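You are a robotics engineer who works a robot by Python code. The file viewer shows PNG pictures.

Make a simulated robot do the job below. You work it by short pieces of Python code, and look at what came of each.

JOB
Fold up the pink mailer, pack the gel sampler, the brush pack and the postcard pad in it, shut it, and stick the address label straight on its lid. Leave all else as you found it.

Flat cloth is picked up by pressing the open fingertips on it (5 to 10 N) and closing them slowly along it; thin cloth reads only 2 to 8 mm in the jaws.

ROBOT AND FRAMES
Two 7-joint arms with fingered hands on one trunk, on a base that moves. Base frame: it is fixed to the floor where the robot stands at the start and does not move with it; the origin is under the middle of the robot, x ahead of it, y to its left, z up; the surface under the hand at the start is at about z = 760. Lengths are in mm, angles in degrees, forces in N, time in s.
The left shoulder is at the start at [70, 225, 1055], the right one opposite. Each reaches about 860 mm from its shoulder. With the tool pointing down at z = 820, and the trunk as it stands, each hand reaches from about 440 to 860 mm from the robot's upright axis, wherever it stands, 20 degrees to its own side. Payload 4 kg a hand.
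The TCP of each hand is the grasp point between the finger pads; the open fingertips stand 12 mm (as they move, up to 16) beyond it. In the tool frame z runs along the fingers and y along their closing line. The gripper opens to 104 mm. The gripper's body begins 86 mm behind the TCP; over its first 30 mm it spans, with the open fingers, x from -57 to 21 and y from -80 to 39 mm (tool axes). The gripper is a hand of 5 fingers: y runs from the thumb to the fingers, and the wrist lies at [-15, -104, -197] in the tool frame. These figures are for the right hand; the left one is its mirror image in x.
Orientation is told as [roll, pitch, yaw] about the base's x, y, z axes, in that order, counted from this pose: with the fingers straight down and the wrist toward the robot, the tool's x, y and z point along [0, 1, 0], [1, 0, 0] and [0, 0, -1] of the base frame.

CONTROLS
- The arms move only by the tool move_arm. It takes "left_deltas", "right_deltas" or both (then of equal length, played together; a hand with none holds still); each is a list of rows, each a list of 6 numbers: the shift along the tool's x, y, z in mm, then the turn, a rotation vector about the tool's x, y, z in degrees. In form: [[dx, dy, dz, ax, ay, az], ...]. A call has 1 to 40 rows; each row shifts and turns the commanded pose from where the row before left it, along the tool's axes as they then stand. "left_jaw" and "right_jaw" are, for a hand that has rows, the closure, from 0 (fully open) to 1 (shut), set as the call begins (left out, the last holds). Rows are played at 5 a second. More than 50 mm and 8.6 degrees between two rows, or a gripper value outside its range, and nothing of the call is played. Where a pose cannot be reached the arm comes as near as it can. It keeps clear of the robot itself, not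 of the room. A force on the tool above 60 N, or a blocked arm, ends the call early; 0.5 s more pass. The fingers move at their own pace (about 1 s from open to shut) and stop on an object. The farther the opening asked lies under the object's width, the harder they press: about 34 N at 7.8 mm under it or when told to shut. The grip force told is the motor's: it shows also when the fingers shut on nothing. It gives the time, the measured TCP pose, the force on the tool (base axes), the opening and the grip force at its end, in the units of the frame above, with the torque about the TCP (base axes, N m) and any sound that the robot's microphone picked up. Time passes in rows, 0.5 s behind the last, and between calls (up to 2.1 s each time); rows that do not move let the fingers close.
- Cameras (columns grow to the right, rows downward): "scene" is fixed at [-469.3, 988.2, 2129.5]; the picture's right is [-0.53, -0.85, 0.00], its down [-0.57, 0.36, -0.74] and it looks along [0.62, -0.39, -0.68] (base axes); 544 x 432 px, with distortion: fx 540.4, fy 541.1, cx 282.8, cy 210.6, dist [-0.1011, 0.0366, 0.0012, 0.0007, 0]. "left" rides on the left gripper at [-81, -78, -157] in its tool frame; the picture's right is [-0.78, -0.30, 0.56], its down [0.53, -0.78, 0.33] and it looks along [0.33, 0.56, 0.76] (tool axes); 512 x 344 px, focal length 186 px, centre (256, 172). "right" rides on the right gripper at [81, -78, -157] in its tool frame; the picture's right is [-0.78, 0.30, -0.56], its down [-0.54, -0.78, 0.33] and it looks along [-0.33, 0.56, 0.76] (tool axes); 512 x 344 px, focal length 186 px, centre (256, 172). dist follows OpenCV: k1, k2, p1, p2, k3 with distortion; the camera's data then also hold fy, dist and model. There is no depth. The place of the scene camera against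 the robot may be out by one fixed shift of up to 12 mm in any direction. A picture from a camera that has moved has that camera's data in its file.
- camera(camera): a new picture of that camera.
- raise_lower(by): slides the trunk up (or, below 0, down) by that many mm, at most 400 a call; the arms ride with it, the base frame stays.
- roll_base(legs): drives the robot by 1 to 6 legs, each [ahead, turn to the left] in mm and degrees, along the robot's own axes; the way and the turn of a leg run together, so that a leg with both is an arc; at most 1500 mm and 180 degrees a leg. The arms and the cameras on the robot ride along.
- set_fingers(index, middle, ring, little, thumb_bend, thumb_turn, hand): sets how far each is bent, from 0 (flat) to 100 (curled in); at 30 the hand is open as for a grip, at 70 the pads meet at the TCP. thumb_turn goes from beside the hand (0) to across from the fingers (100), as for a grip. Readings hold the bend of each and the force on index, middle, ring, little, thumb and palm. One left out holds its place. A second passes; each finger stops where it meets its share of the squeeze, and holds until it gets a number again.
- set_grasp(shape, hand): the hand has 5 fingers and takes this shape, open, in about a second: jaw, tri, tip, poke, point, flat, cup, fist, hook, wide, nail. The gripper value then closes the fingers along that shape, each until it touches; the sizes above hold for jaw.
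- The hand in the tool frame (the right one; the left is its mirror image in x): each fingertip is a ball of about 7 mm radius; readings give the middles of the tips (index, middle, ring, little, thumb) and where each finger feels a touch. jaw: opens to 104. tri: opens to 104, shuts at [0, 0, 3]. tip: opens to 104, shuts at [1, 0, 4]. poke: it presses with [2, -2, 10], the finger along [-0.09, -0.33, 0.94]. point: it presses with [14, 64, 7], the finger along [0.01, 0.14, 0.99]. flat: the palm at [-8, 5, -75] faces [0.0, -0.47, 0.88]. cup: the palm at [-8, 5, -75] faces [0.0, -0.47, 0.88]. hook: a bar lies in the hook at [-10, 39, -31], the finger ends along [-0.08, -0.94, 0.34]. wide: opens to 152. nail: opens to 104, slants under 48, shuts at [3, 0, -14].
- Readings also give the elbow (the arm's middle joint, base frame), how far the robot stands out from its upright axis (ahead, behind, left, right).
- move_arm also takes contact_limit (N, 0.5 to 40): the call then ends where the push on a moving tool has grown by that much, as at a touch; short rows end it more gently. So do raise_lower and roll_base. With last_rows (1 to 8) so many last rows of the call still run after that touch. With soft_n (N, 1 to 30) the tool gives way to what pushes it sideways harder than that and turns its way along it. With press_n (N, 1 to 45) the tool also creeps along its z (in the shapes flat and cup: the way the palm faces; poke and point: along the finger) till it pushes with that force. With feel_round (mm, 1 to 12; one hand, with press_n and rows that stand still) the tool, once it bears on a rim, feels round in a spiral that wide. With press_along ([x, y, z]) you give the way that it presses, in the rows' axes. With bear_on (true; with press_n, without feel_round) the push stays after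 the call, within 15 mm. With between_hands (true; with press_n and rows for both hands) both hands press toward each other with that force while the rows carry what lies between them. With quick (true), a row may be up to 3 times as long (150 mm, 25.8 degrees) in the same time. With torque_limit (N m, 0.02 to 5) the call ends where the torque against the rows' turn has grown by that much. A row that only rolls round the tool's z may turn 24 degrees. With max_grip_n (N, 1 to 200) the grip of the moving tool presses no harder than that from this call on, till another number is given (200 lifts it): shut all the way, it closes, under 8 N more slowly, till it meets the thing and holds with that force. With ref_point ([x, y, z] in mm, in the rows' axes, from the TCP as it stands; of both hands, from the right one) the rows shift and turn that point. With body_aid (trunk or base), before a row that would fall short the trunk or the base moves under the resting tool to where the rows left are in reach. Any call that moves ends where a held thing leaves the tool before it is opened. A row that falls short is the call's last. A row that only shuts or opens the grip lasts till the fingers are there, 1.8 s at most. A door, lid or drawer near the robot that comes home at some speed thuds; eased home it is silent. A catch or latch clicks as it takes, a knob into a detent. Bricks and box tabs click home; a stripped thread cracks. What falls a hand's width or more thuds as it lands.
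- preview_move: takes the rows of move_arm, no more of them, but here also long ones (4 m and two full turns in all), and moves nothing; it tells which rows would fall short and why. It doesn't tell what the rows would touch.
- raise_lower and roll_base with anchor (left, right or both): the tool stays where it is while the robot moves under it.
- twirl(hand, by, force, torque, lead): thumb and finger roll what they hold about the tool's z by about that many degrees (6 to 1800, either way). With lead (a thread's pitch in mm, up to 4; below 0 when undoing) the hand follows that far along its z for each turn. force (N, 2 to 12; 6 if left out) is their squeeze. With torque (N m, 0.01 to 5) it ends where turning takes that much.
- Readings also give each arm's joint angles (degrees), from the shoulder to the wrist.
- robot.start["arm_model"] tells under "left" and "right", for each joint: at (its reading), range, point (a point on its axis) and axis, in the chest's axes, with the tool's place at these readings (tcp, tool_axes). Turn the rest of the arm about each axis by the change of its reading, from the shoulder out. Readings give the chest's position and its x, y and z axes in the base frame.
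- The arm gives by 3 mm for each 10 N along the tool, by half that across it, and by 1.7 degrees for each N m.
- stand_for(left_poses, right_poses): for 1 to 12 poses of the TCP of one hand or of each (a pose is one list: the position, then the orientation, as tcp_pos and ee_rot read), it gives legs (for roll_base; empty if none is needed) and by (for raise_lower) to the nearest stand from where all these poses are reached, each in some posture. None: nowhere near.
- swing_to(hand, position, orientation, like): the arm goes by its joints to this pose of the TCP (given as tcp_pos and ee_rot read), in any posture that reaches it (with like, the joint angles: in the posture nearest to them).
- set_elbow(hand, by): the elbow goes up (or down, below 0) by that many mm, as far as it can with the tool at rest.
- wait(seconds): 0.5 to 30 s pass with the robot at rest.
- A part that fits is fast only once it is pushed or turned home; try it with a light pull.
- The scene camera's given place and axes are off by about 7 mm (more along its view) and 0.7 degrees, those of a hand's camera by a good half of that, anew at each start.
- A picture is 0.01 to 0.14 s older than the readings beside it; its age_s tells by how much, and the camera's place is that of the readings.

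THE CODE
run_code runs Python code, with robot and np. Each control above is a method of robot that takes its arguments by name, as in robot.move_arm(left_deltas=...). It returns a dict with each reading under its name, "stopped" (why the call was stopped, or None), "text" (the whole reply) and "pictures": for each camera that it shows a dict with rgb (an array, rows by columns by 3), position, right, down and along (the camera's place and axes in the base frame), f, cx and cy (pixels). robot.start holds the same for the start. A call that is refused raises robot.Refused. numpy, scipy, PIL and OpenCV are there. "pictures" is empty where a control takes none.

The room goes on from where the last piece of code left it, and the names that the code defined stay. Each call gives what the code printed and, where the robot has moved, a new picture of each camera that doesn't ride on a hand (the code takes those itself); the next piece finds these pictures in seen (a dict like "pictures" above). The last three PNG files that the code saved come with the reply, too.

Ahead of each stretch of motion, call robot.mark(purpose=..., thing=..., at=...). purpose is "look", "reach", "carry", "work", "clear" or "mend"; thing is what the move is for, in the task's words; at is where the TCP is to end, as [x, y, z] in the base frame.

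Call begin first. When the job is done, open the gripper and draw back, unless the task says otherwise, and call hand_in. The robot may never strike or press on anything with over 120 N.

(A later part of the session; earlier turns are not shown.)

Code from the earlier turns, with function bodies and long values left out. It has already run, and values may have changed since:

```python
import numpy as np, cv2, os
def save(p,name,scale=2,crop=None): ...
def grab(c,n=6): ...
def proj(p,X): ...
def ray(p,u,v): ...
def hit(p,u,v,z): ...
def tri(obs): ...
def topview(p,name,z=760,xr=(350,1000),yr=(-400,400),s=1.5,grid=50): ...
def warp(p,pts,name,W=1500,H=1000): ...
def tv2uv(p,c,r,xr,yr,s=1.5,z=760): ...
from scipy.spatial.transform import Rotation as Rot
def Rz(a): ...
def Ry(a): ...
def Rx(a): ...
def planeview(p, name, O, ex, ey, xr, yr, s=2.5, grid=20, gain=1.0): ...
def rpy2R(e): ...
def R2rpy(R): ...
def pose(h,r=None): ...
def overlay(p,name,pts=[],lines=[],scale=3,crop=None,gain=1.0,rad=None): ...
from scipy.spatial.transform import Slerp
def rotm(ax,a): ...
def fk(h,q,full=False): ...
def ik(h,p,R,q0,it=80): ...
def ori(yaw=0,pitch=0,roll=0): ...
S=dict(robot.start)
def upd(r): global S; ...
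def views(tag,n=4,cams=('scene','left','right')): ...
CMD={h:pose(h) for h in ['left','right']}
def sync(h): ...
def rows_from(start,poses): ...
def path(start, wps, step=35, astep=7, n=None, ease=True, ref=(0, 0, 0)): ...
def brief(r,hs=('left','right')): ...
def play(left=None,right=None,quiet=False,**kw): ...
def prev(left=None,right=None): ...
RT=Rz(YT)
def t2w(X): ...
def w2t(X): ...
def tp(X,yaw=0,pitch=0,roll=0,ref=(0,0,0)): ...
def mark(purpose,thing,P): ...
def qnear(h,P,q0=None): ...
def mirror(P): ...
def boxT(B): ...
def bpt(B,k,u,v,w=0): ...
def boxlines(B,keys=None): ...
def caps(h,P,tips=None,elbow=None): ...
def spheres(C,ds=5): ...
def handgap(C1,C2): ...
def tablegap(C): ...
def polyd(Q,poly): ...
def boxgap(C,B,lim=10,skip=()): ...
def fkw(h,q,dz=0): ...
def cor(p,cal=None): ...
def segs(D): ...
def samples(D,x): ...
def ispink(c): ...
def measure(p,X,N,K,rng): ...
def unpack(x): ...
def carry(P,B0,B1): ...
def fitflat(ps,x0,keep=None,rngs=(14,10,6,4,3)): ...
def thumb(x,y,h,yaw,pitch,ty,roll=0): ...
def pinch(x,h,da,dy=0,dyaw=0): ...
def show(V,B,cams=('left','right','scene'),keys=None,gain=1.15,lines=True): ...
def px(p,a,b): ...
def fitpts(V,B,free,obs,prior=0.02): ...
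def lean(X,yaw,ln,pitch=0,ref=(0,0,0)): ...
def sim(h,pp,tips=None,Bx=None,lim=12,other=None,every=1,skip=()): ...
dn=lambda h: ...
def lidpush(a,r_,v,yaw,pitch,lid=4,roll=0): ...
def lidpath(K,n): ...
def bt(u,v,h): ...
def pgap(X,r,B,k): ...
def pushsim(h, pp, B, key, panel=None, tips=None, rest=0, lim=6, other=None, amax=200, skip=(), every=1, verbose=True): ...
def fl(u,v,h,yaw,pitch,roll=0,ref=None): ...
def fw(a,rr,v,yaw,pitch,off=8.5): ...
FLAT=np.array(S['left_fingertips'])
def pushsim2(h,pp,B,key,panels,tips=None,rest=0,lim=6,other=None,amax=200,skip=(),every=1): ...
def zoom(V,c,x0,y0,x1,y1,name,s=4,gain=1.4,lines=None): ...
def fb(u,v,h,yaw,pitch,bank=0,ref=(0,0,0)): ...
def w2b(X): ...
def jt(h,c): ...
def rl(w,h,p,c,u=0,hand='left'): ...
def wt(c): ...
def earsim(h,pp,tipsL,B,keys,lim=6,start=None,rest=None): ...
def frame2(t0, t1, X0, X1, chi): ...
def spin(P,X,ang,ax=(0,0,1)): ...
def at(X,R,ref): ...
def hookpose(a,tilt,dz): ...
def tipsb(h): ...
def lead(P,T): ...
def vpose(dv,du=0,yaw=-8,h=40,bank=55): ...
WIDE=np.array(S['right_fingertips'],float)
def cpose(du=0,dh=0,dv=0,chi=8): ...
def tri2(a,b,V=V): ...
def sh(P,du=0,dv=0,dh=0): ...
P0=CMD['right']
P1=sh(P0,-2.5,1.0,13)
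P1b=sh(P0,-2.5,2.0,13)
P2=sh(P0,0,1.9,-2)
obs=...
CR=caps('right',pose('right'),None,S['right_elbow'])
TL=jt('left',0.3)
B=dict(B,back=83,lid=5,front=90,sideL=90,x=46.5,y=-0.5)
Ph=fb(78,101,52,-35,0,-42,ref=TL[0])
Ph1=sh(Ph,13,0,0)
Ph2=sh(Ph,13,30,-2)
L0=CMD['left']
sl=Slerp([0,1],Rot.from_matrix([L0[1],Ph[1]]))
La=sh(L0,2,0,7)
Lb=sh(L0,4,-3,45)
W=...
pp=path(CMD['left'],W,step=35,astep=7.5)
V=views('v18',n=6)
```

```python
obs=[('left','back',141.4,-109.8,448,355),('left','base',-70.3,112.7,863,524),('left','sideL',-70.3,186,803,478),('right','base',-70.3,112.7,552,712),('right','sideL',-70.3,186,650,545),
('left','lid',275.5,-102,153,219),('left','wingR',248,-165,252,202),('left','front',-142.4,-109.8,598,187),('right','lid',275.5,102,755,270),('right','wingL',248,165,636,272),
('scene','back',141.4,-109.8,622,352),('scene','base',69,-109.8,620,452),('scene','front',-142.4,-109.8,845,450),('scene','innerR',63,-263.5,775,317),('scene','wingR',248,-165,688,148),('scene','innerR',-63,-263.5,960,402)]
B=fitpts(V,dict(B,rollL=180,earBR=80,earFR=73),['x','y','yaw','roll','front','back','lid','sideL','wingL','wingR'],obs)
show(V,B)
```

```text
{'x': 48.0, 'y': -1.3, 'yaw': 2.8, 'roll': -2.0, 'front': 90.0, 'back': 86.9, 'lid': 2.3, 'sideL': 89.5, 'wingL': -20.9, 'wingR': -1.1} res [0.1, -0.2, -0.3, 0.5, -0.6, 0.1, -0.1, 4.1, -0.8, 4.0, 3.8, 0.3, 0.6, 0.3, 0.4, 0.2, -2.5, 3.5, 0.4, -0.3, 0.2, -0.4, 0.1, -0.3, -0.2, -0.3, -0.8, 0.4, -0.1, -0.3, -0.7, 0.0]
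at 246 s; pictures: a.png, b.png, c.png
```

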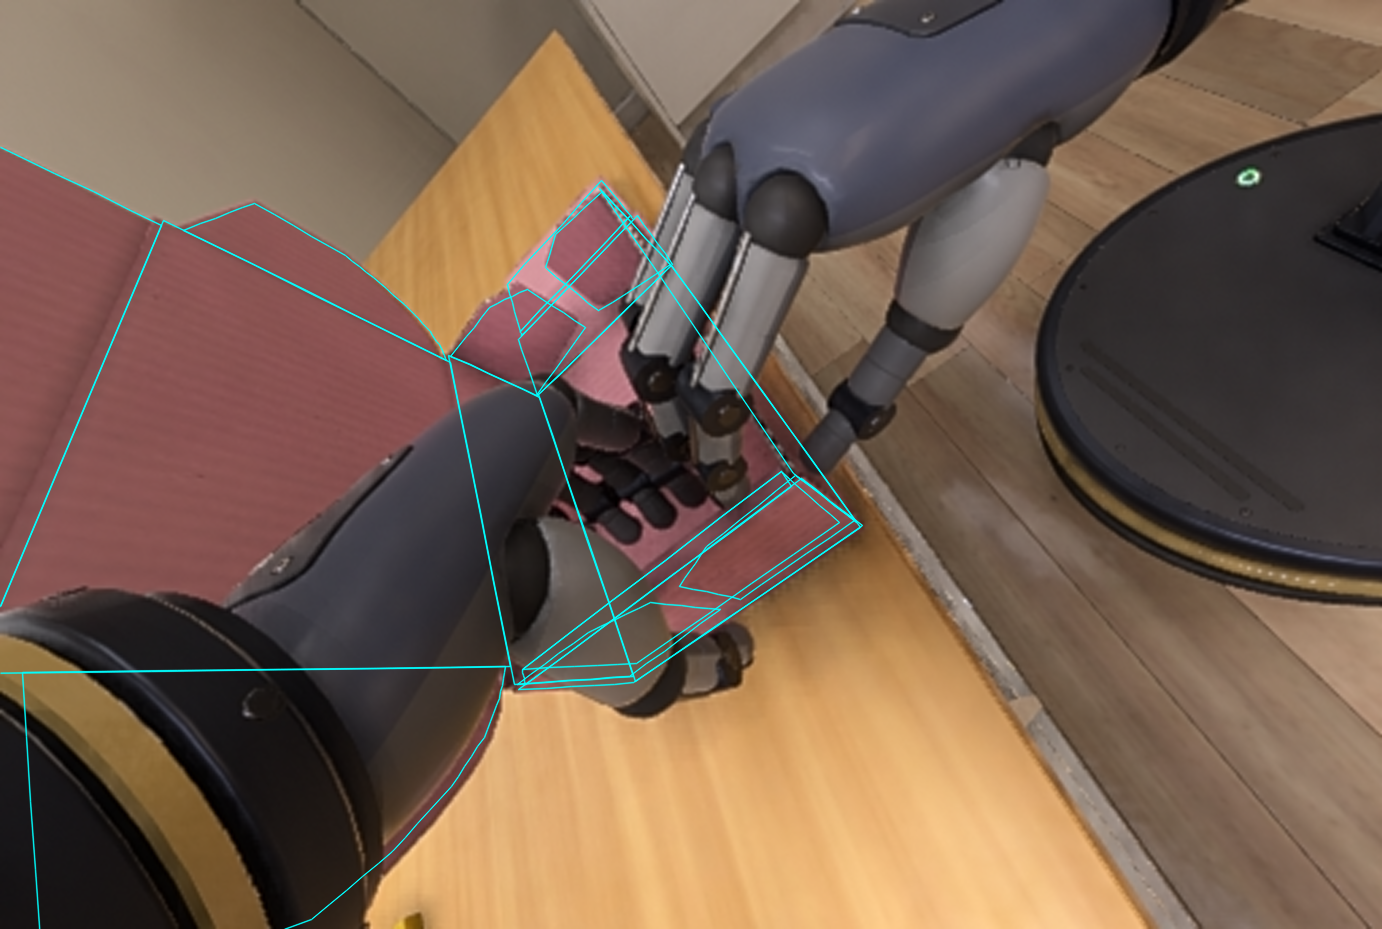

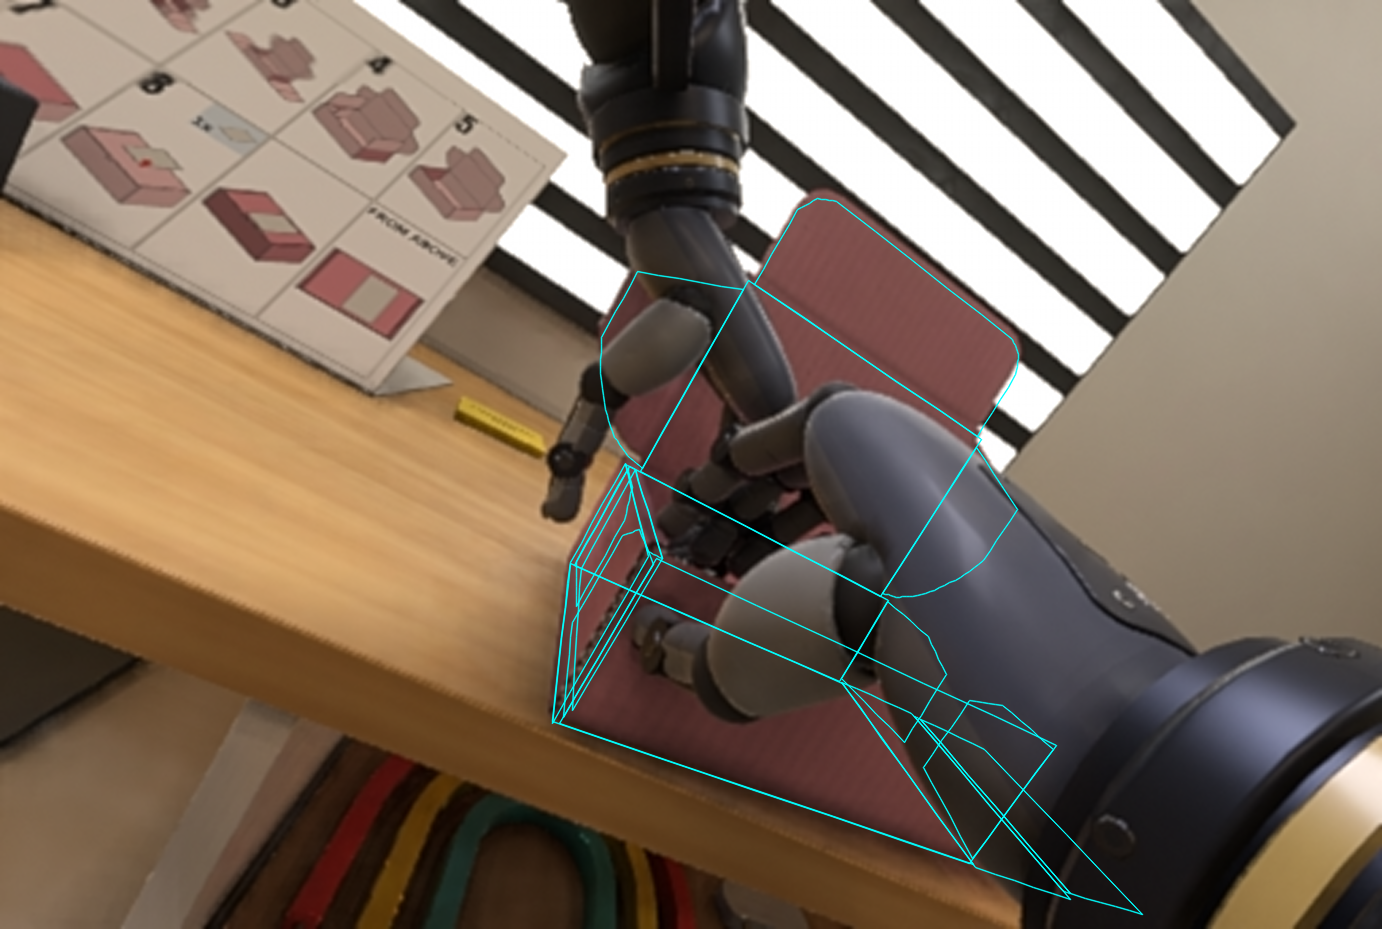

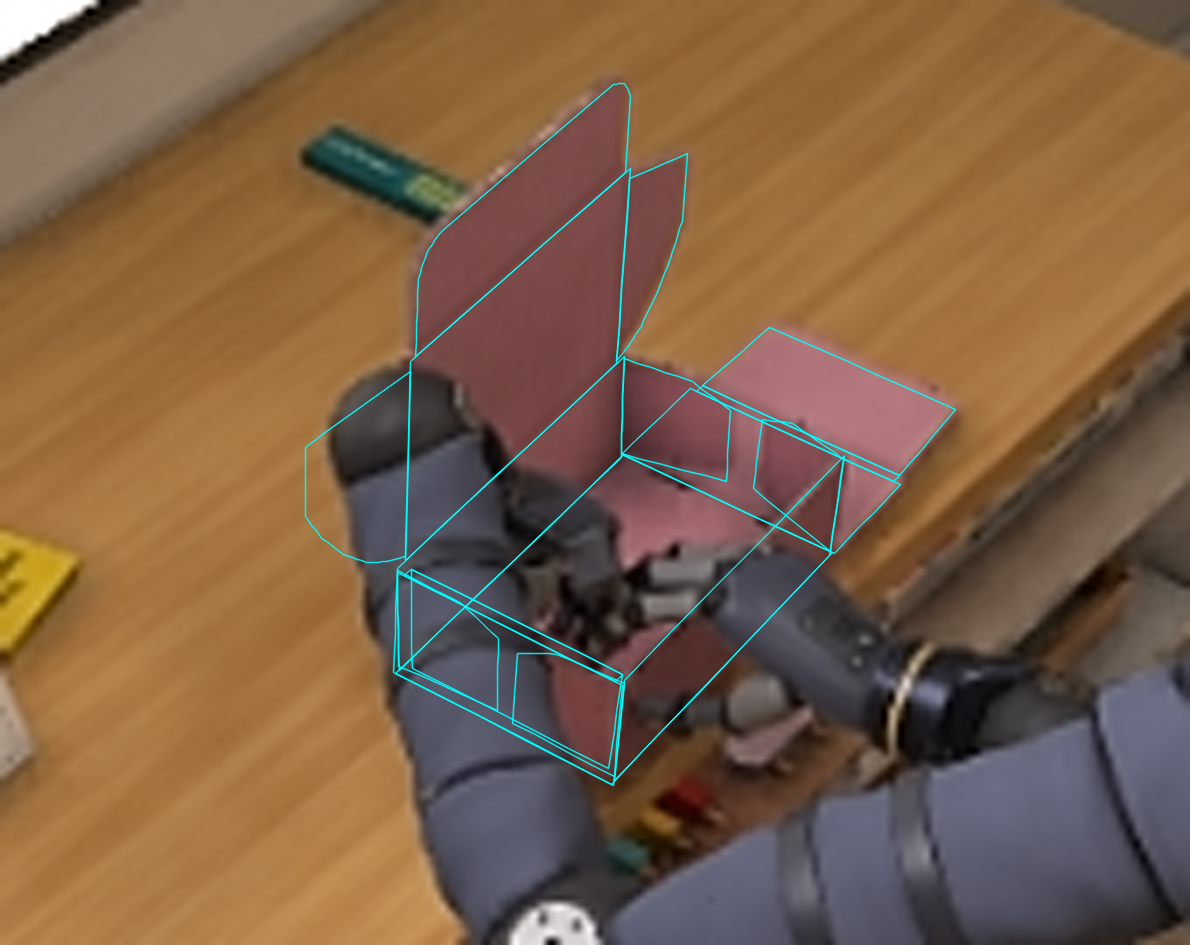

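```python
B=dict(B,roll=0,wingL=8,x=47.5,y=-1,front=88,back=87)
Bt=dict(B,x=27,y=3,yaw=-10)
TR=jt('right',0.25)
def fbB(Bx,*a,**k):
    global B
    old=B;B=Bx
    try: return fb(*a,**k)
    finally: B=old
# right: lifting path in target box frame
def rlift(Bx):
    spec=[(-58,-174,-16,14,-72,0),(-58,-172,14,24,-68,4),(-55,-168,44,40,-62,10),(-44,-170,76,60,-54,12),(-24,-152,108,76,-47,6),(-8,-126,122,89,-42,0)]
    return [fbB(Bx,u,v,h,y,p,b,ref=TR[1]) for u,v,h,y,p,b in spec]
RL=rlift(Bt)
Rpre=fbB(Bt,-92,-176,-22,10,-70,0,ref=TR[1])
R0_=CMD['right'];slr=Slerp([0,1],Rot.from_matrix([R0_[1],Rpre[1]]))
Wr=[sh(R0_,-8,0,20),(t2w([-62,70,85]),slr(0.1).as_matrix()),(t2w([-105,-70,30]),slr(0.6).as_matrix()),Rpre]
pr=path(R0_,Wr,step=35,astep=7);print(len(pr))
Lg=fb(-70.5,22,17,0,0);Lh=sh(Lg,0,0,75)
L0=CMD['left'];sll=Slerp([0,1],Rot.from_matrix([L0[1],Lg[1]]))
Wl=[sh(L0,3,0,38),(t2w(bt(-30,80,100)),sll(0.3).as_matrix()),(t2w(bt(-62,30,96)),sll(0.9).as_matrix()),sh(Lg,0,0,60),Lg]
pl=path(L0,Wl,step=35,astep=7.5);print(len(pl))
pl=[L0]*2+pl
n=max(len(pl),len(pr));pl+= [pl[-1]]*(n-len(pl));pr+=[pr[-1]]*(n-len(pr))
def capslist(h,pp,tips):
    q=S[h+'_joint angles'];C_=np.array(S['chest axes']).T;c=np.array(S['chest position']);o=[]
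    for P in pp:
        q,e1,e2,el=ik(h,C_.T@(P[0]-c),C_.T@P[1],q,it=16);o.append(caps(h,P,tips,c+C_@el))
    return o
sim('left',pl,jt('left',0.55),B,lim=8,other=capslist('right',pr,TR))
sim('right',pr,TR,B,lim=8,every=2)
prev(left=pl,right=pr)
```

```text
13
19
0 [ 23 111  56] [ 52  34 -53  87  87 -78 -53] e0 tab 44.3 f1  hands -8.7 f0p f2
1 [ 23 111  56] [ 52  34 -54  87  88 -77 -53] e0 tab 44.3 f1  hands 4.2 f0p f1
2 [ 24 111  72] [ 55  35 -55  88  90 -78 -52] e0 tab 60.5 f1  hands 29.9 f0p f0
3 [ 26 111  94] [ 57  35 -55  89  92 -79 -50] e0 tab 82.3 f1  hands 46.2 f0p f0
4 [ 25 108  96] [ 57  37 -56  92  89 -75 -42] e0 tab 85.2 f1  hands 71.2 f0p f0
5 [ 22 100  98] [ 57  38 -58  96  85 -71 -33] e0 tab 87.1 f1  hands 95.5 f0p f0
6 [ 18  89 100] [ 57  38 -59 100  80 -68 -22] e0 tab 88.3 f1  hands 116.9 f0 f0
7 [ 15  80 100] [ 57  38 -60 104  74 -66 -11] e0 tab 88.7 f1  hands 135.7 f0 f0
8 [ 12  73 100] [ 57  38 -62 107  68 -66  -1] e0 tab 88.7 f1  hands 154.4 f0 f0
9 [  9  66 100] [ 57  38 -63 109  61 -67  10] e0 tab 88.6 f1  hands 173.9 f0 f0
10 [  6  60 100] [ 57  37 -64 112  55 -68  21] e0 tab 88.5 f1  hands 194.5 f0 f0
11 [ 2 54 99] [ 57  36 -65 114  49 -71  31] e0 tab 88.2 f1  hands 211.2 f0 f0
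12 [-1 48 99] [ 57  34 -67 116  44 -75  40] e0 tab 87.8 f1  hands 218.4 f0 f0
13 [-5 43 99] [ 58  32 -68 117  39 -80  49] e0 tab 87.3 f1  hands 215.4 f0 f0
14 [-8 37 98] [ 59  30 -70 117  36 -84  58] e0 tab 86.6 f1  hands 211.4 thumb f0
15 [-12  31  97] [ 60  28 -73 118  33 -89  66] e0 tab 85.7 f1  hands 202.1 thumb f0
16 [-17  25  96] [ 61  25 -75 117  31 -94  75] e0 tab 84.4 f1  hands 192.4 thumb f0
17 [-23  18  82] [ 62  22 -79 116  29 -98  83] e0 tab 71 f1  hands 175.1 thumb f0
18 [-24  17  60] [ 62  22 -83 114  27 -96  87] e0 tab 48.8 f1  hands 162.6 thumb f0
19 [-24  17  33] [ 60  22 -86 112  25 -93  88] e0 tab 21.8 f1  hands 152.3 thumb f0
20 [-24  17  17] [ 59  22 -87 111  23 -91  89] e0 tab 5.8 f1 base/f1:4.8 base/f0:5.3 hands 148 thumb f0
0 [-27  96  69] [  5   1 -59 106 -66 -59  68] e0 tab 31.8 thumb  
2 [-63  68  85] [  2   6 -62 115 -70 -62  68] e0 tab 65.6 thumb  
4 [-79  13  73] [ -2  16 -62 119 -78 -61  77] e0 tab 69.6 thumb  
6 [-97 -42  48] [ -6  26 -62 118 -88 -62  92] e0 tab 75.9 thumb  
8 [-109  -87   16] [ -8  33 -62 113 -98 -67 106] e0 tab 65.6 f1  
10 [-114 -124  -30] [  -7   34  -64  100 -105  -74  120] e0 tab 49.3 f1  
12 [-114 -143  -64] [  -5   33  -66   90 -108  -80  128] e0 tab 50.5 f1  
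14 [-114 -143  -64] [  -4   33  -68   90 -108  -80  128] e0 tab 50.5 f1  
16 [-114 -143  -64] [  -4   33  -68   90 -107  -81  128] e0 tab 50.5 f1  
18 [-114 -143  -64] [  -4   34  -69   90 -107  -81  128] e0 tab 50.5 f1  
20 [-114 -143  -64] [  -3   34  -69   90 -107  -81  128] e0 tab 50.5 f1  
preview 21 rows: every row is in reach
left fingertips at the last pose, as now bent (base frame): [[656.0, -52.0, 775.0], [650.0, -36.0, 775.0], [645.0, -20.0, 779.0], [642.0, -6.0, 791.0], [596.0, -67.0, 776.0]]
right fingertips at the last pose, as now bent (base frame): [[595.0, -227.0, 715.0], [600.0, -244.0, 713.0], [601.0, -261.0, 716.0], [595.0, -278.0, 722.0], [583.0, -238.0, 678.0]]
at 246 s; pictures: scene
```

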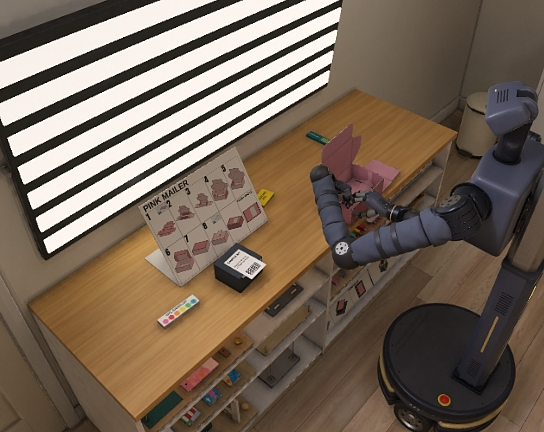

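```python
pp=path(Rpre,RL,step=22,astep=7,ref=TR[1]);print(len(pp))
Lt=fbB(Bt,-70.5,22,14,0,0)
CLt=capslist('left',[Lt]*3,jt('left',0.98))[-1]
old=CMD['right'];CMD['right']=Rpre
out=pushsim2('right',pp,dict(Bt,sideR=0,earFR=90,earBR=90),'sideR',('sideR','spineR','innerR'),tips=TR,other=CLt,amax=95)
CMD['right']=old
sim('left',[Lt]*3,jt('left',0.98),Bt,lim=3,every=3)
```

```text
17
0 sideR 0 f2 sideR [ -81 -193] d15 | [  -7   32  -61   89 -112  -75  131] e0 tab 39.1 f1  hands 164.8 f0 f0
1 sideR 0 f1 sideR [ -78 -178] d6 | [  -3   33  -63   88 -110  -75  133] e0 tab 21.2 f1  hands 162.3 f0 f0
2 sideR 4 f1 sideR [ -73 -177] d1 | [  -1   37  -66   90 -109  -73  135] e0 tab 16.5 f1  hands 160.1 f0 f0
3 sideR 25 f0 sideR [ -72 -160] d0 | [   1   43  -68   98 -106  -69  137] e0 tab 17.9 f1  hands 158.5 f0 f0
4 sideR 39 f0 sideR [ -69 -163] d0 | [   3   49  -70  103 -105  -65  140] e0 tab 23.9 f2  hands 153.5 f0p cam
5 sideR 48 f0 sideR [ -66 -166] d0 | [   7   54  -73  106 -104  -61  145] e0 tab 30.1 f2  hands 146.9 f0p cam
6 sideR 55 f0 sideR [ -66 -173] d1 | [  11   58  -76  109 -104  -57  151] e0 tab 36.9 f2  hands 142.3 f0p cam
7 sideR 59 f0 sideR [ -66 -181] d1 | [  16   63  -79  111 -106  -52  157] e0 tab 44.9 f2  hands 139.3 f0p cam
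8 sideR 61 f0 spineR [ -64 -189] d1 | [  23   67  -83  112 -110  -48  166] e0 tab 52.7 f2  hands 138.1 f0p cam
9 sideR 63 f0 innerR [ -61 -198] d1 | [  37   70  -95  112 -114  -45  171] e7 tab 61 f2  hands 138.1 f0p cam
10 sideR 64 f0 innerR [ -58 -207] d0 | [  64   70 -122  111 -115  -47  171] e19 tab 57.3 thumb  hands 138.3 f0 cam
11 sideR 68 f0 innerR [ -53 -215] d0 | [  89   64 -146  110 -112  -53  171] e44 tab 50.2 thumb  hands 134.4 f0 cam
12 sideR 73 f0 innerR [ -46 -223] d0 | [  97   63 -146  109 -118  -50  171] e86 tab 45.3 thumb  hands 129.9 f0 cam
13 sideR 78 f0 innerR [ -39 -228] d2 | [ 105   60 -146  109 -122  -48  171] e131 tab 44.4 thumb  hands 127.1 f0 cam
14 sideR 82 f0 innerR [ -33 -232] d1 | [ 110   56 -146  107 -126  -49  171] e166 tab 46.4 thumb  hands 125.1 f0 cam
15 sideR 86 f0 innerR [ -28 -234] d0 | [ 113   53 -146  106 -128  -51  171] e189 tab 51.3 thumb  hands 124.1 f0 cam
16 sideR 89 f1 innerR [  -8 -234] d2 | [ 114   51 -146  105 -128  -52  171] e199 tab 53.9 thumb  hands 123.8 f0 cam
0 [-39  37  14] [ 30  21 -56 117   9 -90  51] e0 tab 2.8 f1 base/f1:1.8 base/f0:1.9 front/f1:-0.3 front/f0:-0.3 front/f2:0.8 front/thumb:1 
2 [-39  37  14] [ 31  22 -58 117  10 -90  53] e0 tab 2.8 f1 base/f1:1.8 base/f0:1.9 front/f1:-0.3 front/f0:-0.3 front/f2:0.8 front/thumb:1
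at 246 s; pictures: none, as the robot has not moved
```

```python
print([(j['range']) for j in robot.start['arm_model']['right']['joints']] if 'joints' in robot.start['arm_model']['right'] else robot.start['arm_model']['right'].keys())
print(np.round(FLAT,0),np.round(WIDE,0))
def qtrace(h,pp,q=None):
    q=np.array(S[h+'_joint angles'] if q is None else q);C_=np.array(S['chest axes']).T;c=np.array(S['chest position']);o=[]
    for P in pp:
        q,e1,e2,el=ik(h,C_.T@(P[0]-c),C_.T@P[1],q,it=16);o.append(np.r_[q,e1+e2])
    return np.array(o)
for pit,ref in ((-50,WIDE[1]),(-34,np.array(FLAT)[1]*[-1,1,1])):
  for y0,b0 in ((15,0),(30,10),(45,15)):
    Rpre=fbB(Bt,-92,-176,-22,y0,pit,b0,ref=ref)
    mid=tp([-95,-80,45],y0+5,-25)
    A=path(R0_,[sh(R0_,-8,0,20),mid,Rpre],step=35,astep=7)
    spec=[(-58,-174,-16,y0+3,pit,b0),(-57,-168,44,max(45,y0+12),pit,16),(-40,-170,80,62,pit+4,15),(-20,-150,112,76,-42,8),(-8,-124,128,88,-38,0)]
    A2=path(Rpre,[fbB(Bt,*s,ref=ref) for s in spec],step=25,astep=7)
    Q=qtrace('right',A+A2);print(pit,y0,b0,len(A),len(A2),'maxerr %.0f'%Q[:,7].max(),'maxdq %.0f'%np.abs(np.diff(Q[:,:7],axis=0)).max())
    for i in (len(A)//2,len(A)-1,len(A)+len(A2)//2,-1): print('   ',np.round(Q[i,:7]).astype(int))
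```

```text
dict_keys(['at', 'range', 'point', 'axis', 'slides', 'tcp', 'tool_axes'])
[[-11.  95. -23.]
 [  9. 104. -17.]
 [ 33.  98. -23.]
 [ 55.  73. -32.]
 [-50.  32. -40.]] [[  6.  83. -14.]
 [-11.  83. -13.]
 [-28.  83. -17.]
 [-46.  77. -38.]
 [ -0. -82. -14.]]
-50 15 0 14 16 maxerr 211 maxdq 33
    [  0  40 -46 138 -17 -59  49]
    [ -22   34  -46  103 -103  -51  122]
    [  37   71  -97  112 -114  -40  171]
    [ 114   52 -146  105 -131  -48  171]
-50 30 10 14 14 maxerr 0 maxdq 24
    [  9  52 -50 136  -2 -44  46]
    [-38   0   4 103 -48  32  55]
    [-20  50 -12 110 -36  30  86]
    [ 22  56 -36  96 -47  53  94]
-50 45 15 16 13 maxerr 0 maxdq 18
    [ 22  57 -60 132  10 -32  40]
    [-32  30 -14  99 -15  30  45]
    [-14  60 -25 109 -10  26  65]
    [ 31  61 -51  96 -35  48  87]
-34 15 0 14 16 maxerr 209 maxdq 53
    [ -1  40 -46 138 -18 -59  50]
    [-28  37 -42 117 -77 -45  98]
    [  50   80 -104  120 -118  -20  171]
    [ 111   53 -146  102 -132  -50  171]
-34 30 10 14 14 maxerr 0 maxdq 12
    [  7  53 -49 136  -3 -42  48]
    [-42  23 -10 116 -58   4  78]
    [-11  73 -28 116 -33  20  96]
    [ 22  57 -39  93 -43  54  89]
-34 45 15 16 14 maxerr 0 maxdq 14
    [ 23  58 -61 132  13 -30  38]
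    [-34  46 -18 111 -14  12  53]
    [  3  77 -44 114 -13  20  77]
    [ 31  62 -53  93 -32  49  82]
at 246 s; pictures: none, as the robot has not moved
```

```python
Bt=dict(B,x=24,y=3,yaw=-12)
TW=np.array(WIDE,float)
def rplan(Bx,y0=42,b0=-6,pit=-48):
    Rpre=fbB(Bx,-92,-182,-24,y0,pit,b0,ref=TW[0])
    spec=[(-62,-166,-19,y0+2,pit,b0),(-61,-166,12,y0+8,pit,b0-4),(-56,-168,48,60,pit,-10),(-38,-168,84,72,-42,-8),(-12,-150,114,82,-34,-4),(14,-127,128,89,-26,0)]
    return Rpre,[fbB(Bx,*s,ref=TW[0]) for s in spec]
for y0,b0 in ((42,-6),(42,5),(50,0)):
    Rpre,RL=rplan(Bt,y0,b0)
    mid=tp([-95,-80,45],y0+5,-25)
    A=path(R0_,[sh(R0_,-8,0,20),mid,Rpre],step=35,astep=7);A2=path(Rpre,RL,step=22,astep=6,ref=TW[0])
    Q=qtrace('right',A+A2);print(y0,b0,len(A),len(A2),'maxerr %.0f'%Q[:,7].max(),'maxdq %.0f'%np.abs(np.diff(Q[:,:7],axis=0)).max())
    for i in (len(A)//2,len(A)-1,len(A)+len(A2)//2,-1): print('   ',np.round(Q[i,:7]).astype(int))
Rpre,RL=rplan(Bt,46,0)
mid=tp([-95,-80,45],51,-25)
A=path(R0_,[sh(R0_,-8,0,20),mid,Rpre],step=35,astep=7);A2=path(Rpre,RL,step=22,astep=6,ref=TW[0])
prev(right=A+A2)
Q=qtrace('right',A);print(np.round(Q).astype(int))
Lt=fbB(Bt,-70.5,35,14,0,0);CLt=capslist('left',[Lt]*3,jt('left',0.98))[-1]
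oq=S['right_joint angles'];S['right_joint angles']=Q[-1,:7];old=CMD['right'];CMD['right']=Rpre
out=pushsim2('right',A2,dict(Bt,sideR=0,earFR=90,earBR=90),'sideR',('sideR','spineR','innerR'),tips=TW,other=CLt,amax=95)
CMD['right']=old;S['right_joint angles']=oq
```

```text
42 -6 16 14 maxerr 0 maxdq 16
    [ 21  58 -59 133  11 -33  40]
    [-36  18  -1 102 -38  30  42]
    [-15  54 -15 107 -36  32  66]
    [ 38  60 -49  95 -55  52 107]
42 5 16 15 maxerr 0 maxdq 16
    [ 20  57 -58 133  10 -33  40]
    [-35  21  -4 101 -31  29  46]
    [-19  50 -14 107 -32  29  57]
    [ 40  61 -52  95 -54  51 106]
50 0 17 14 maxerr 0 maxdq 18
    [ 24  55 -61 131   9 -32  40]
    [-30  36 -15  98 -12  30  32]
    [ -8  63 -29 107 -13  27  47]
    [ 48  63 -64  95 -47  47 102]
preview 30 rows: every row is in reach
right fingertips at the last pose, as now bent (base frame): [[703.0, -229.0, 846.0], [721.0, -230.0, 845.0], [738.0, -229.0, 849.0], [753.0, -232.0, 860.0], [713.0, -265.0, 829.0]]
[[  5   0 -59 106 -66 -59  68   0]
 [  6   3 -60 110 -61 -59  64   0]
 [  7   8 -59 116 -50 -57  58   0]
 [  9  15 -58 121 -40 -56  53   0]
 [ 10  23 -57 126 -29 -53  49   0]
 [ 13  32 -56 129 -18 -50  47   0]
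 [ 15  41 -56 132  -8 -45  45   0]
 [ 19  50 -58 132   2 -38  43   0]
 [ 24  58 -61 132  13 -30  38   0]
 [ 21  63 -60 131  12 -23  38   0]
 [  5  63 -49 130  -3 -16  47   0]
 [-13  58 -34 126 -16  -8  51   0]
 [-26  48 -22 120 -23   3  50   0]
 [-32  38 -14 112 -25  15  46   0]
 [-33  31  -9 104 -25  25  41   0]
 [-33  28  -8 100 -24  30  39   0]]
0 sideR 0 f3 innerR [ -59 -228] d4 | [-31  29  -9  99 -24  29  39] e0 tab 31.1 f2  hands 194.9 f0 f0
1 sideR 0 f3 innerR [ -43 -219] d2 | [-28  30 -12  98 -24  27  41] e0 tab 13.6 f2  hands 185.4 f0 f0
2 sideR 4 f3 innerR [ -36 -216] d1 | [-26  33 -13  99 -24  27  42] e0 tab 7.3 f2  hands 182.1 f0 f0
3 sideR 17 f0 sideR [ -61 -165] d1 | [-25  38 -14 102 -24  27  44] e0 tab 9.4 f2  hands 180.6 f0 f0
4 sideR 34 f0 sideR [ -60 -171] d1 | [-24  42 -14 104 -24  27  45] e0 tab 25.3 f2  hands 179.8 f0 f0p
5 sideR 45 f0 sideR [ -57 -181] d0 | [-22  46 -14 105 -24  27  46] e0 tab 40.4 f1  hands 174.4 f0 cam
6 sideR 53 f0 spineR [ -52 -192] d0 | [-19  52 -17 107 -24  28  50] e0 tab 54.8 f1  hands 166.6 f0 cam
7 sideR 59 f0 innerR [ -44 -204] d1 | [-12  59 -22 107 -24  29  56] e0 tab 56.6 thumb  hands 162.1 f0 cam
8 sideR 64 f0 innerR [ -35 -215] d2 | [ -3  64 -29 106 -25  31  64] e0 tab 43.2 thumb  hands 159.7 f0 cam
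9 sideR 70 f0 innerR [ -25 -224] d2 | [  9  68 -37 105 -30  33  74] e0 tab 29 thumb  hands 156.5 f0 cam
10 sideR 76 f0 innerR [ -14 -231] d1 | [ 21  68 -45 103 -37  37  85] e0 tab 20.7 thumb  hands 154.9 f0 cam
11 sideR 81 f0 innerR [  -2 -236] d0 | [ 32  66 -51 100 -44  42  95] e0 tab 30.1 thumb  hands 156 f0 palm
12 sideR 86 f1 innerR [  26 -238] d1 | [ 40  63 -55  97 -49  47 102] e0 tab 42.6 thumb  hands 151.5 f0 palm
13 sideR 89 f1 innerR [  31 -239] d2 | [ 43  62 -57  95 -51  49 104] e0 tab 48.3 thumb wingR/f3:1.4 hands 149.3 f0 palm
at 246 s; pictures: scene
```

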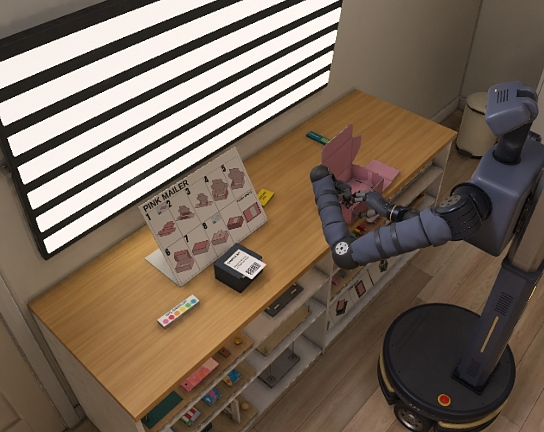

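```python
Bt=dict(B,x=24,y=40,yaw=-12)
def rplan(Bx,y0=46,b0=0,pit=-48):
    Rpre=fbB(Bx,-92,-182,-24,y0,pit,b0,ref=TW[0])
    spec=[(-62,-166,-19,y0+2,pit,b0),(-61,-166,12,y0+8,pit,b0-4),(-58,-168,48,60,pit,-8),(-46,-168,84,72,-42,-6),(-30,-150,114,82,-34,-3),(-18,-127,128,89,-26,0)]
    return Rpre,[fbB(Bx,*s,ref=TW[0]) for s in spec]
Rpre,RL=rplan(Bt)
R0_=CMD['right'];mid=tp([-100,-55,50],45,-25);mid2=(0.5*mid[0]+0.5*Rpre[0]+RT@[-8,-12,0],Slerp([0,1],Rot.from_matrix([mid[1],Rpre[1]]))(0.55).as_matrix())
A=path(R0_,[sh(R0_,-8,0,20),mid,mid2,Rpre],step=35,astep=7);nA=len(A)
Lg=fb(-70.5,35,16,0,0)
L0=CMD['left'];sll=Slerp([0,1],Rot.from_matrix([L0[1],fb(0,0,0,0,-8)[1]]))
Wl=[sh(L0,3,0,38),(t2w(bt(-30,85,100)),sll(0.3).as_matrix()),(t2w(bt(-64,42,95)),sll(0.92).as_matrix()),fb(-70.5,35,66,0,-4),Lg]
pl=[L0]+path(L0,Wl,step=35,astep=7.8);n=len(pl)
pr=path(R0_,[sh(R0_,-8,0,20),mid,mid2],step=35,astep=7);print(n,len(pr));pr+=[pr[-1]]*(n-len(pr))
Tn=wt(0.85)
sim('left',pl,jt('left',0.55),B,lim=8,other=capslist('right',pr,Tn),every=2)
sim('right',pr[:14],Tn,B,lim=8,every=2)
pr2=path(mid2,[Rpre],n=6);sim('right',pr2,TW,B,lim=12)
prev(left=pl+[Lg]*6,right=pr+pr2)
```

```text
19 13
0 [ 23 111  56] [ 52  34 -53  87  87 -78 -53] e0 tab 44.3 f1  hands 10.9 f0p f2
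2 [ 26 111  94] [ 57  35 -55  89  91 -79 -50] e0 tab 82.4 f1  hands 29.2 f0 f1
4 [ 21 100  99] [ 56  38 -56  98  84 -70 -32] e0 tab 88 f1  hands 56.1 f0p f1p
6 [ 14  83 100] [ 55  40 -58 106  71 -64 -10] e0 tab 89.1 thumb  hands 85.8 f0p f1p
8 [  7  71 100] [ 53  40 -60 113  56 -65  13] e0 tab 88.2 thumb  hands 119 f0 f1p
10 [ 0 61 99] [ 52  37 -62 119  41 -71  34] e0 tab 86.9 thumb  hands 163.8 f0 f1p
12 [-8 51 98] [ 51  33 -65 122  28 -81  52] e0 tab 84.9 thumb  hands 183.1 thumb f0p
14 [-17  40  96] [ 51  27 -69 123  18 -94  67] e0 tab 82.6 thumb  hands 162.6 thumb f0p
16 [-25  30  55] [ 50  23 -74 117  16 -99  78] e0 tab 45.9 f1  hands 135.1 thumb f0p
18 [-25  30  16] [ 49  23 -77 112  17 -94  80] e0 tab 4.8 f1 base/f1:3.8 base/f0:4.3 base/f2:7.8 hands 118.7 cam palm
0 [-28  97  70] [  5   0 -59 106 -66 -59  68] e0 tab 46.7 thumb front/thumb:1.7 earFL/f0:2.3 earFL/thumb:6.1 sideL/f0:1.7 spineL/f0:-2.3 innerL/f0:-1.1 
2 [-42  81  75] [  7   7 -59 115 -51 -58  58] e0 tab 54.8 thumb front/f0:2.2 front/f1:2.6 front/f2:5.9 spineL/f0:7.4 innerL/f0:7.4 
4 [-61  41  70] [  9  21 -57 126 -31 -56  49] e0 tab 60 thumb front/f2:3.9 front/f1:6.3 
6 [-81 -10  62] [ 13  37 -56 133 -10 -50  44] e0 tab 64.6 f1  
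8 [-100  -55   50] [ 20  53 -58 134  10 -39  39] e0 tab 59.1 f2  
10 [-117  -93   12] [ -5  55 -44 130 -16 -21  51] e0 tab 47.9 f2  
12 [-127 -114  -23] [-22  47 -29 123 -31  -6  56] e0 tab 50.5 f3  
13 [-127 -114  -23] [-22  47 -29 123 -31  -6  56] e0 tab 50.5 f3  
0 [-128 -117  -29] [-19  51 -35 121 -71 -10  98] e0 tab 40.6 f2  
1 [-130 -124  -42] [-31  32 -15 118 -78  10  93] e0 tab 35.4 f2  
2 [-132 -132  -59] [-34  21  -7 113 -69  21  78] e0 tab 33.3 f2  
3 [-134 -140  -75] [-34  15  -2 108 -63  28  68] e0 tab 36.5 f2  
4 [-136 -146  -88] [-34  12   0 104 -58  33  62] e0 tab 40.2 f2  
5 [-137 -149  -95] [-34  11   1 102 -55  35  58] e0 tab 42.1 f2  
preview 25 rows: every row is in reach
left fingertips at the last pose, as now bent (base frame): [[652.0, -39.0, 775.0], [645.0, -24.0, 775.0], [640.0, -7.0, 779.0], [637.0, 6.0, 791.0], [591.0, -55.0, 776.0]]
right fingertips at the last pose, as now bent (base frame): [[571.0, -232.0, 679.0], [584.0, -244.0, 677.0], [596.0, -257.0, 681.0], [602.0, -272.0, 690.0], [559.0, -258.0, 650.0]]
at 246 s; pictures: scene
```

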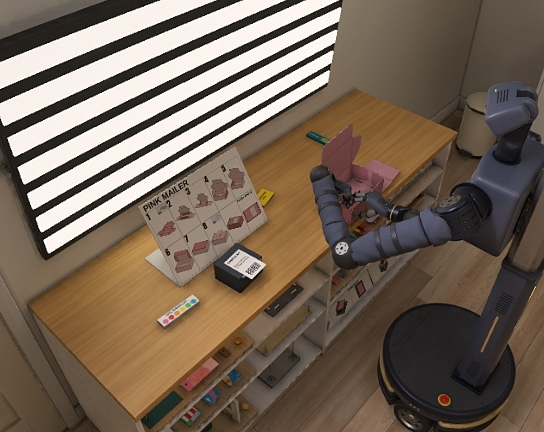

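```python
slr=Slerp([0,1],Rot.from_matrix([R0_[1],mid[1]]))
pr=path(R0_,[sh(R0_,-6,0,30),(t2w([-62,55,88]),slr(0.3).as_matrix()),mid,mid2],step=35,astep=7,n=16);pr+=[pr[-1]]*(n-len(pr))
sim('right',pr[:8],Tn,B,lim=10,other=capslist('left',pl,jt('left',0.55)))
CRs=capslist('right',pr,Tn);CLs=capslist('left',pl,jt('left',0.55));g=[handgap(a,b)[0] for a,b in zip(CRs,CLs)];print(g)
if min(g[2:])>15:
    mark('reach','pink mailer: front wall (left hand), right side panel (right hand)',Lg)
    r=play(left=pl,right=pr)
    V=views('v19',n=6);show(V,B)
```

```text
0 [-25  97  69] [  6   0 -59 106 -66 -59  68] e0 tab 45.4 thumb front/thumb:-1.6 earFL/f0:1.3 earFL/thumb:3.9 sideL/f0:1 sideL/thumb:7 spineL/f0:-3.6 spineL/f1:8.8 innerL/f0:-2.4 innerL/thumb:5.8 innerL/f1:8 hands 8.3 f2 f0p
1 [-29  96  86] [  7   0 -60 109 -64 -61  65] e0 tab 62.4 thumb front/thumb:1.9 earFL/thumb:6.6 sideL/thumb:9.9 innerL/thumb:9.2 hands 13.3 f2 f0p
2 [-39  88  87] [  7   4 -60 114 -57 -61  60] e0 tab 65.6 thumb  hands 25.5 f1 f0
3 [-54  70  88] [  6  10 -60 120 -49 -60  55] e0 tab 71.1 thumb  hands 43.1 f1 f0
4 [-63  52  88] [  7  15 -59 125 -41 -60  51] e0 tab 75.9 thumb  hands 54.8 f1 f0
5 [-69  35  86] [  8  21 -57 129 -32 -59  48] e0 tab 78.1 thumb  hands 62.2 f1 f0
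6 [-75  17  82] [ 10  27 -56 132 -24 -57  46] e0 tab 78.8 thumb  hands 70.2 f1p f0p
7 [-81   0  77] [ 11  33 -55 134 -15 -54  44] e0 tab 78.5 thumb  hands 79.6 f1p f0p
[np.float64(8.3), np.float64(13.3), np.float64(25.5), np.float64(43.1), np.float64(54.8), np.float64(62.2), np.float64(70.2), np.float64(79.6), np.float64(90.3), np.float64(101.0), np.float64(111.3), np.float64(122.3), np.float64(132.4), np.float64(144.1), np.float64(152.6), np.float64(148.0), np.float64(135.1), np.float64(128.5), np.float64(118.7)]
t 250.9 stopped None
  left tcp [620.5 -45.3 778.6] T [-24.9  29.4  18.3] err [-0.3 -1.1  2.3] 0.3 F [0.6 0.6 0.2] w 47.3 ff [0.0, 0.0, 0.0, 0.0, 0.1, 0.2] q [34, 17, -59, 113, 5, -98, 63]
  right tcp [ 565.6 -211.7  738.6] T [-126.6 -113.3  -21.7] err [0.1 0.8 0.8] 0.3 F [ 0.1 -0.  -0.2] w 21.0 ff [0.1, 0.0, 0.1, 0.1, 0.0, 0.1] q [-23, 46, -28, 123, -23, -6, 48]
   left joints allow a turn about the tool's z of [240.0, -30.0]
   right joints allow a turn about the tool's z of [70.0, -260.0]
at 251 s; pictures: scene, a.png, b.png, c.png
```

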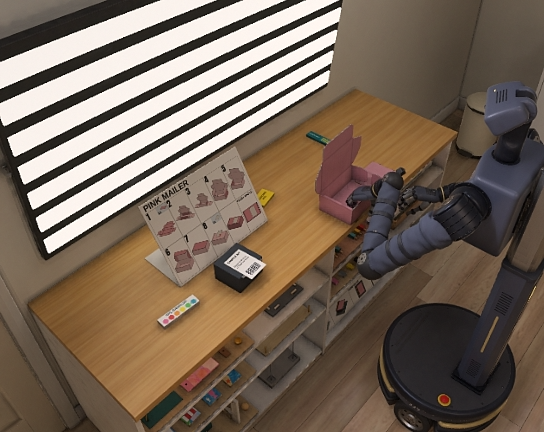

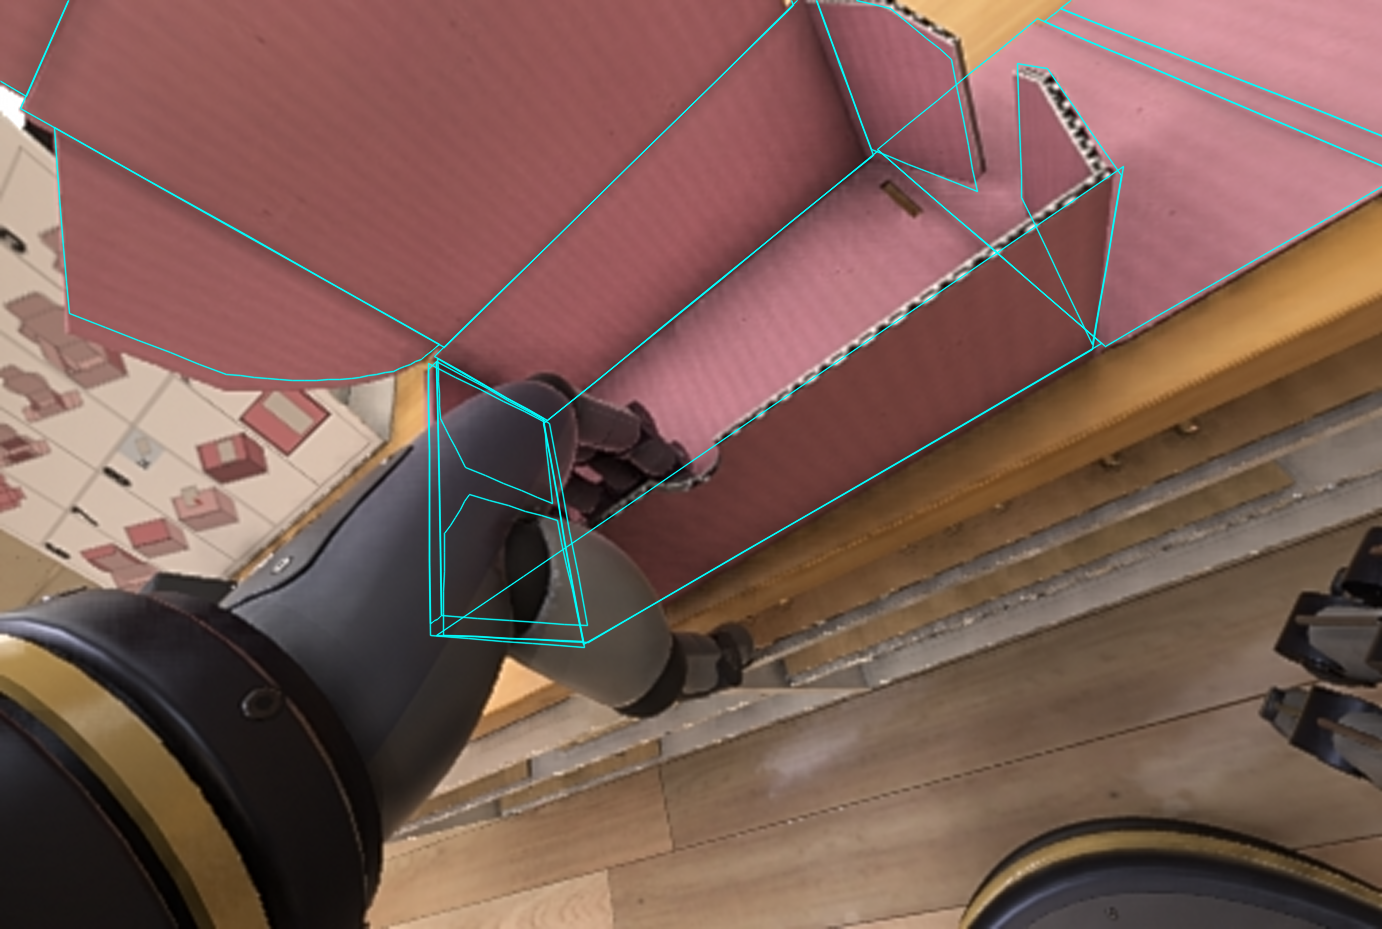

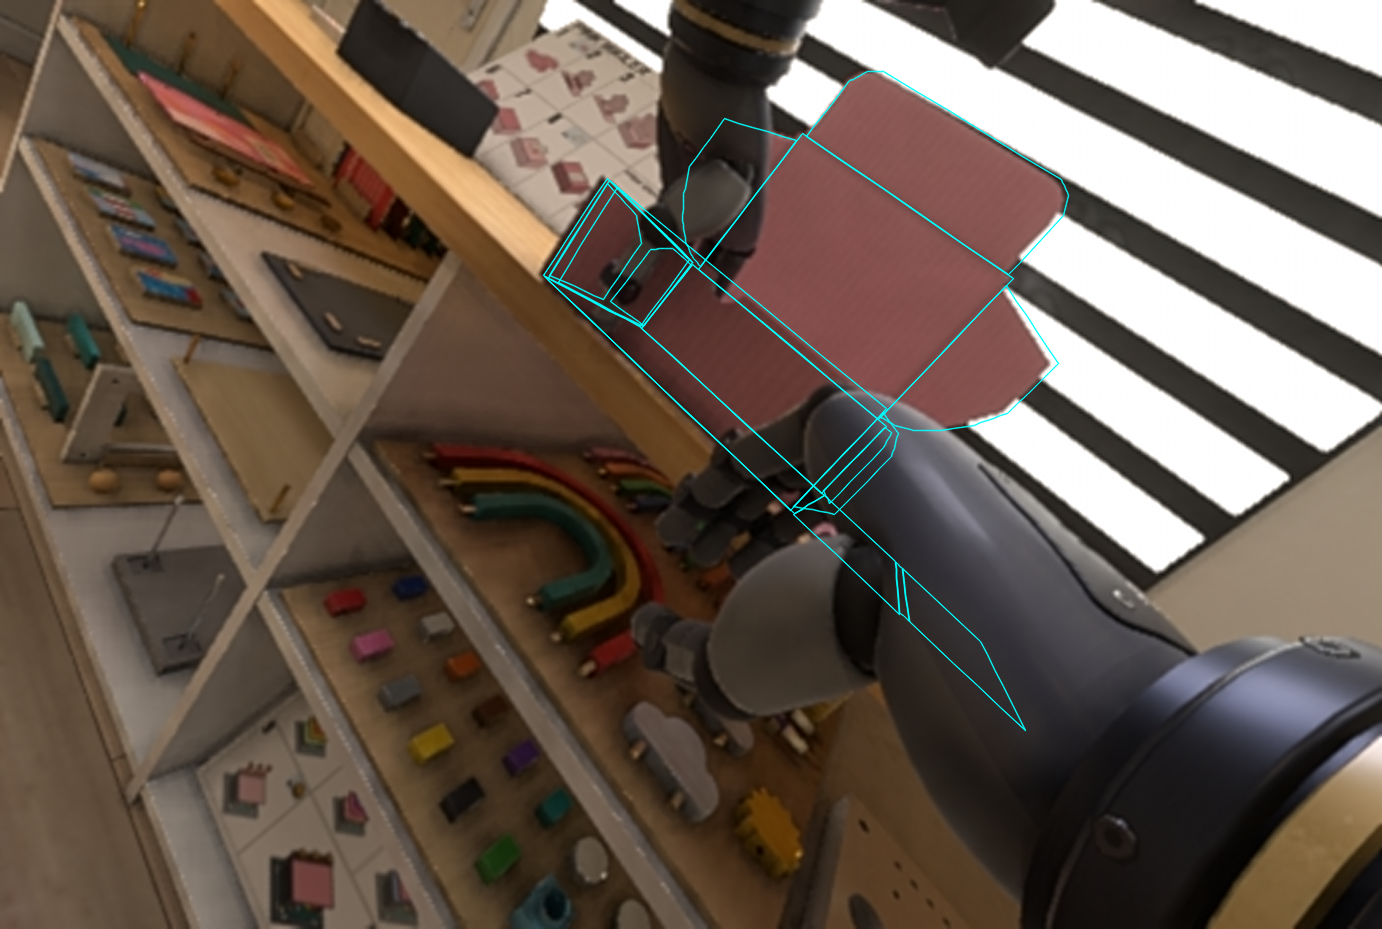

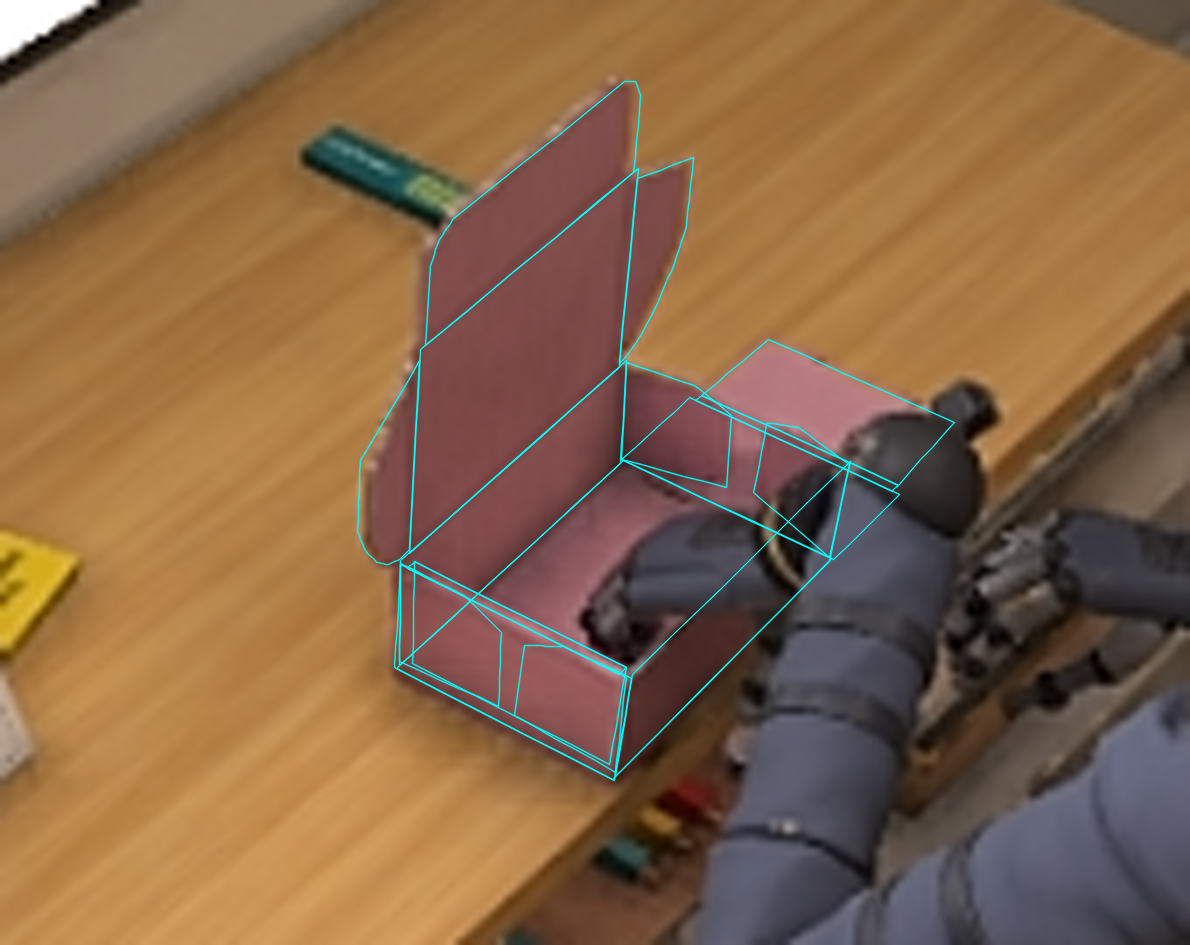

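```python
mark('carry','pink mailer: right side panel over the table edge',fbB(Bt,-70,35,16,-3,0))
pr2=path(CMD['right'],[sh(Rpre,-12,0,-4)],n=6)
r=play(left=[CMD['left']]*3,right=pr2[:3],left_jaw=1,right_jaw=0,max_grip_n=16,quiet=True);print(r['stopped'],r['left_finger forces'],r['left_width'])
Lt=fbB(Bt,-70.5,35,16,-3,0)
r=play(left=path(CMD['left'],[Lt],n=7),right=pr2[3:])
V=views('v20',n=6);show(V,Bt)
```

```text
None [0.0, 0.0, 0.7, 0.1, 0.4, 0.0] 6.2
t 254.6 stopped None
  left tcp [591.5   7.  778.2] T [-37.2  87.9  17.9] err [ 0.5 -1.   1.9] 0.2 F [ 0.4 -0.1 -0.5] w 0.0 ff [9.8, 3.9, 0.7, 0.1, 14.4, 0.0] q [33, 34, -56, 121, 19, -82, 49]
  right tcp [ 554.2 -253.6  663.3] T [-149.9 -150.   -97. ] err [-0.6 -0.1  2. ] 0.4 F [-0.2  0.2 -0.8] w 151.6 ff [0.1, 0.1, 0.1, 0.1, 0.0, 0.1] q [-34, 25, -11, 102, -26, 27, 36]
   left_touch [[-7.1, 2.9, 4.4], [10.4, -0.6, 2.5], [25.4, -2.3, -1.0], None, [-0.1, -1.0, 2.9]]
   left joints allow a turn about the tool's z of [230.0, -50.0]
   right joints allow a turn about the tool's z of [60.0, -200.0]
at 255 s; pictures: scene, a.png, b.png, c.png
```

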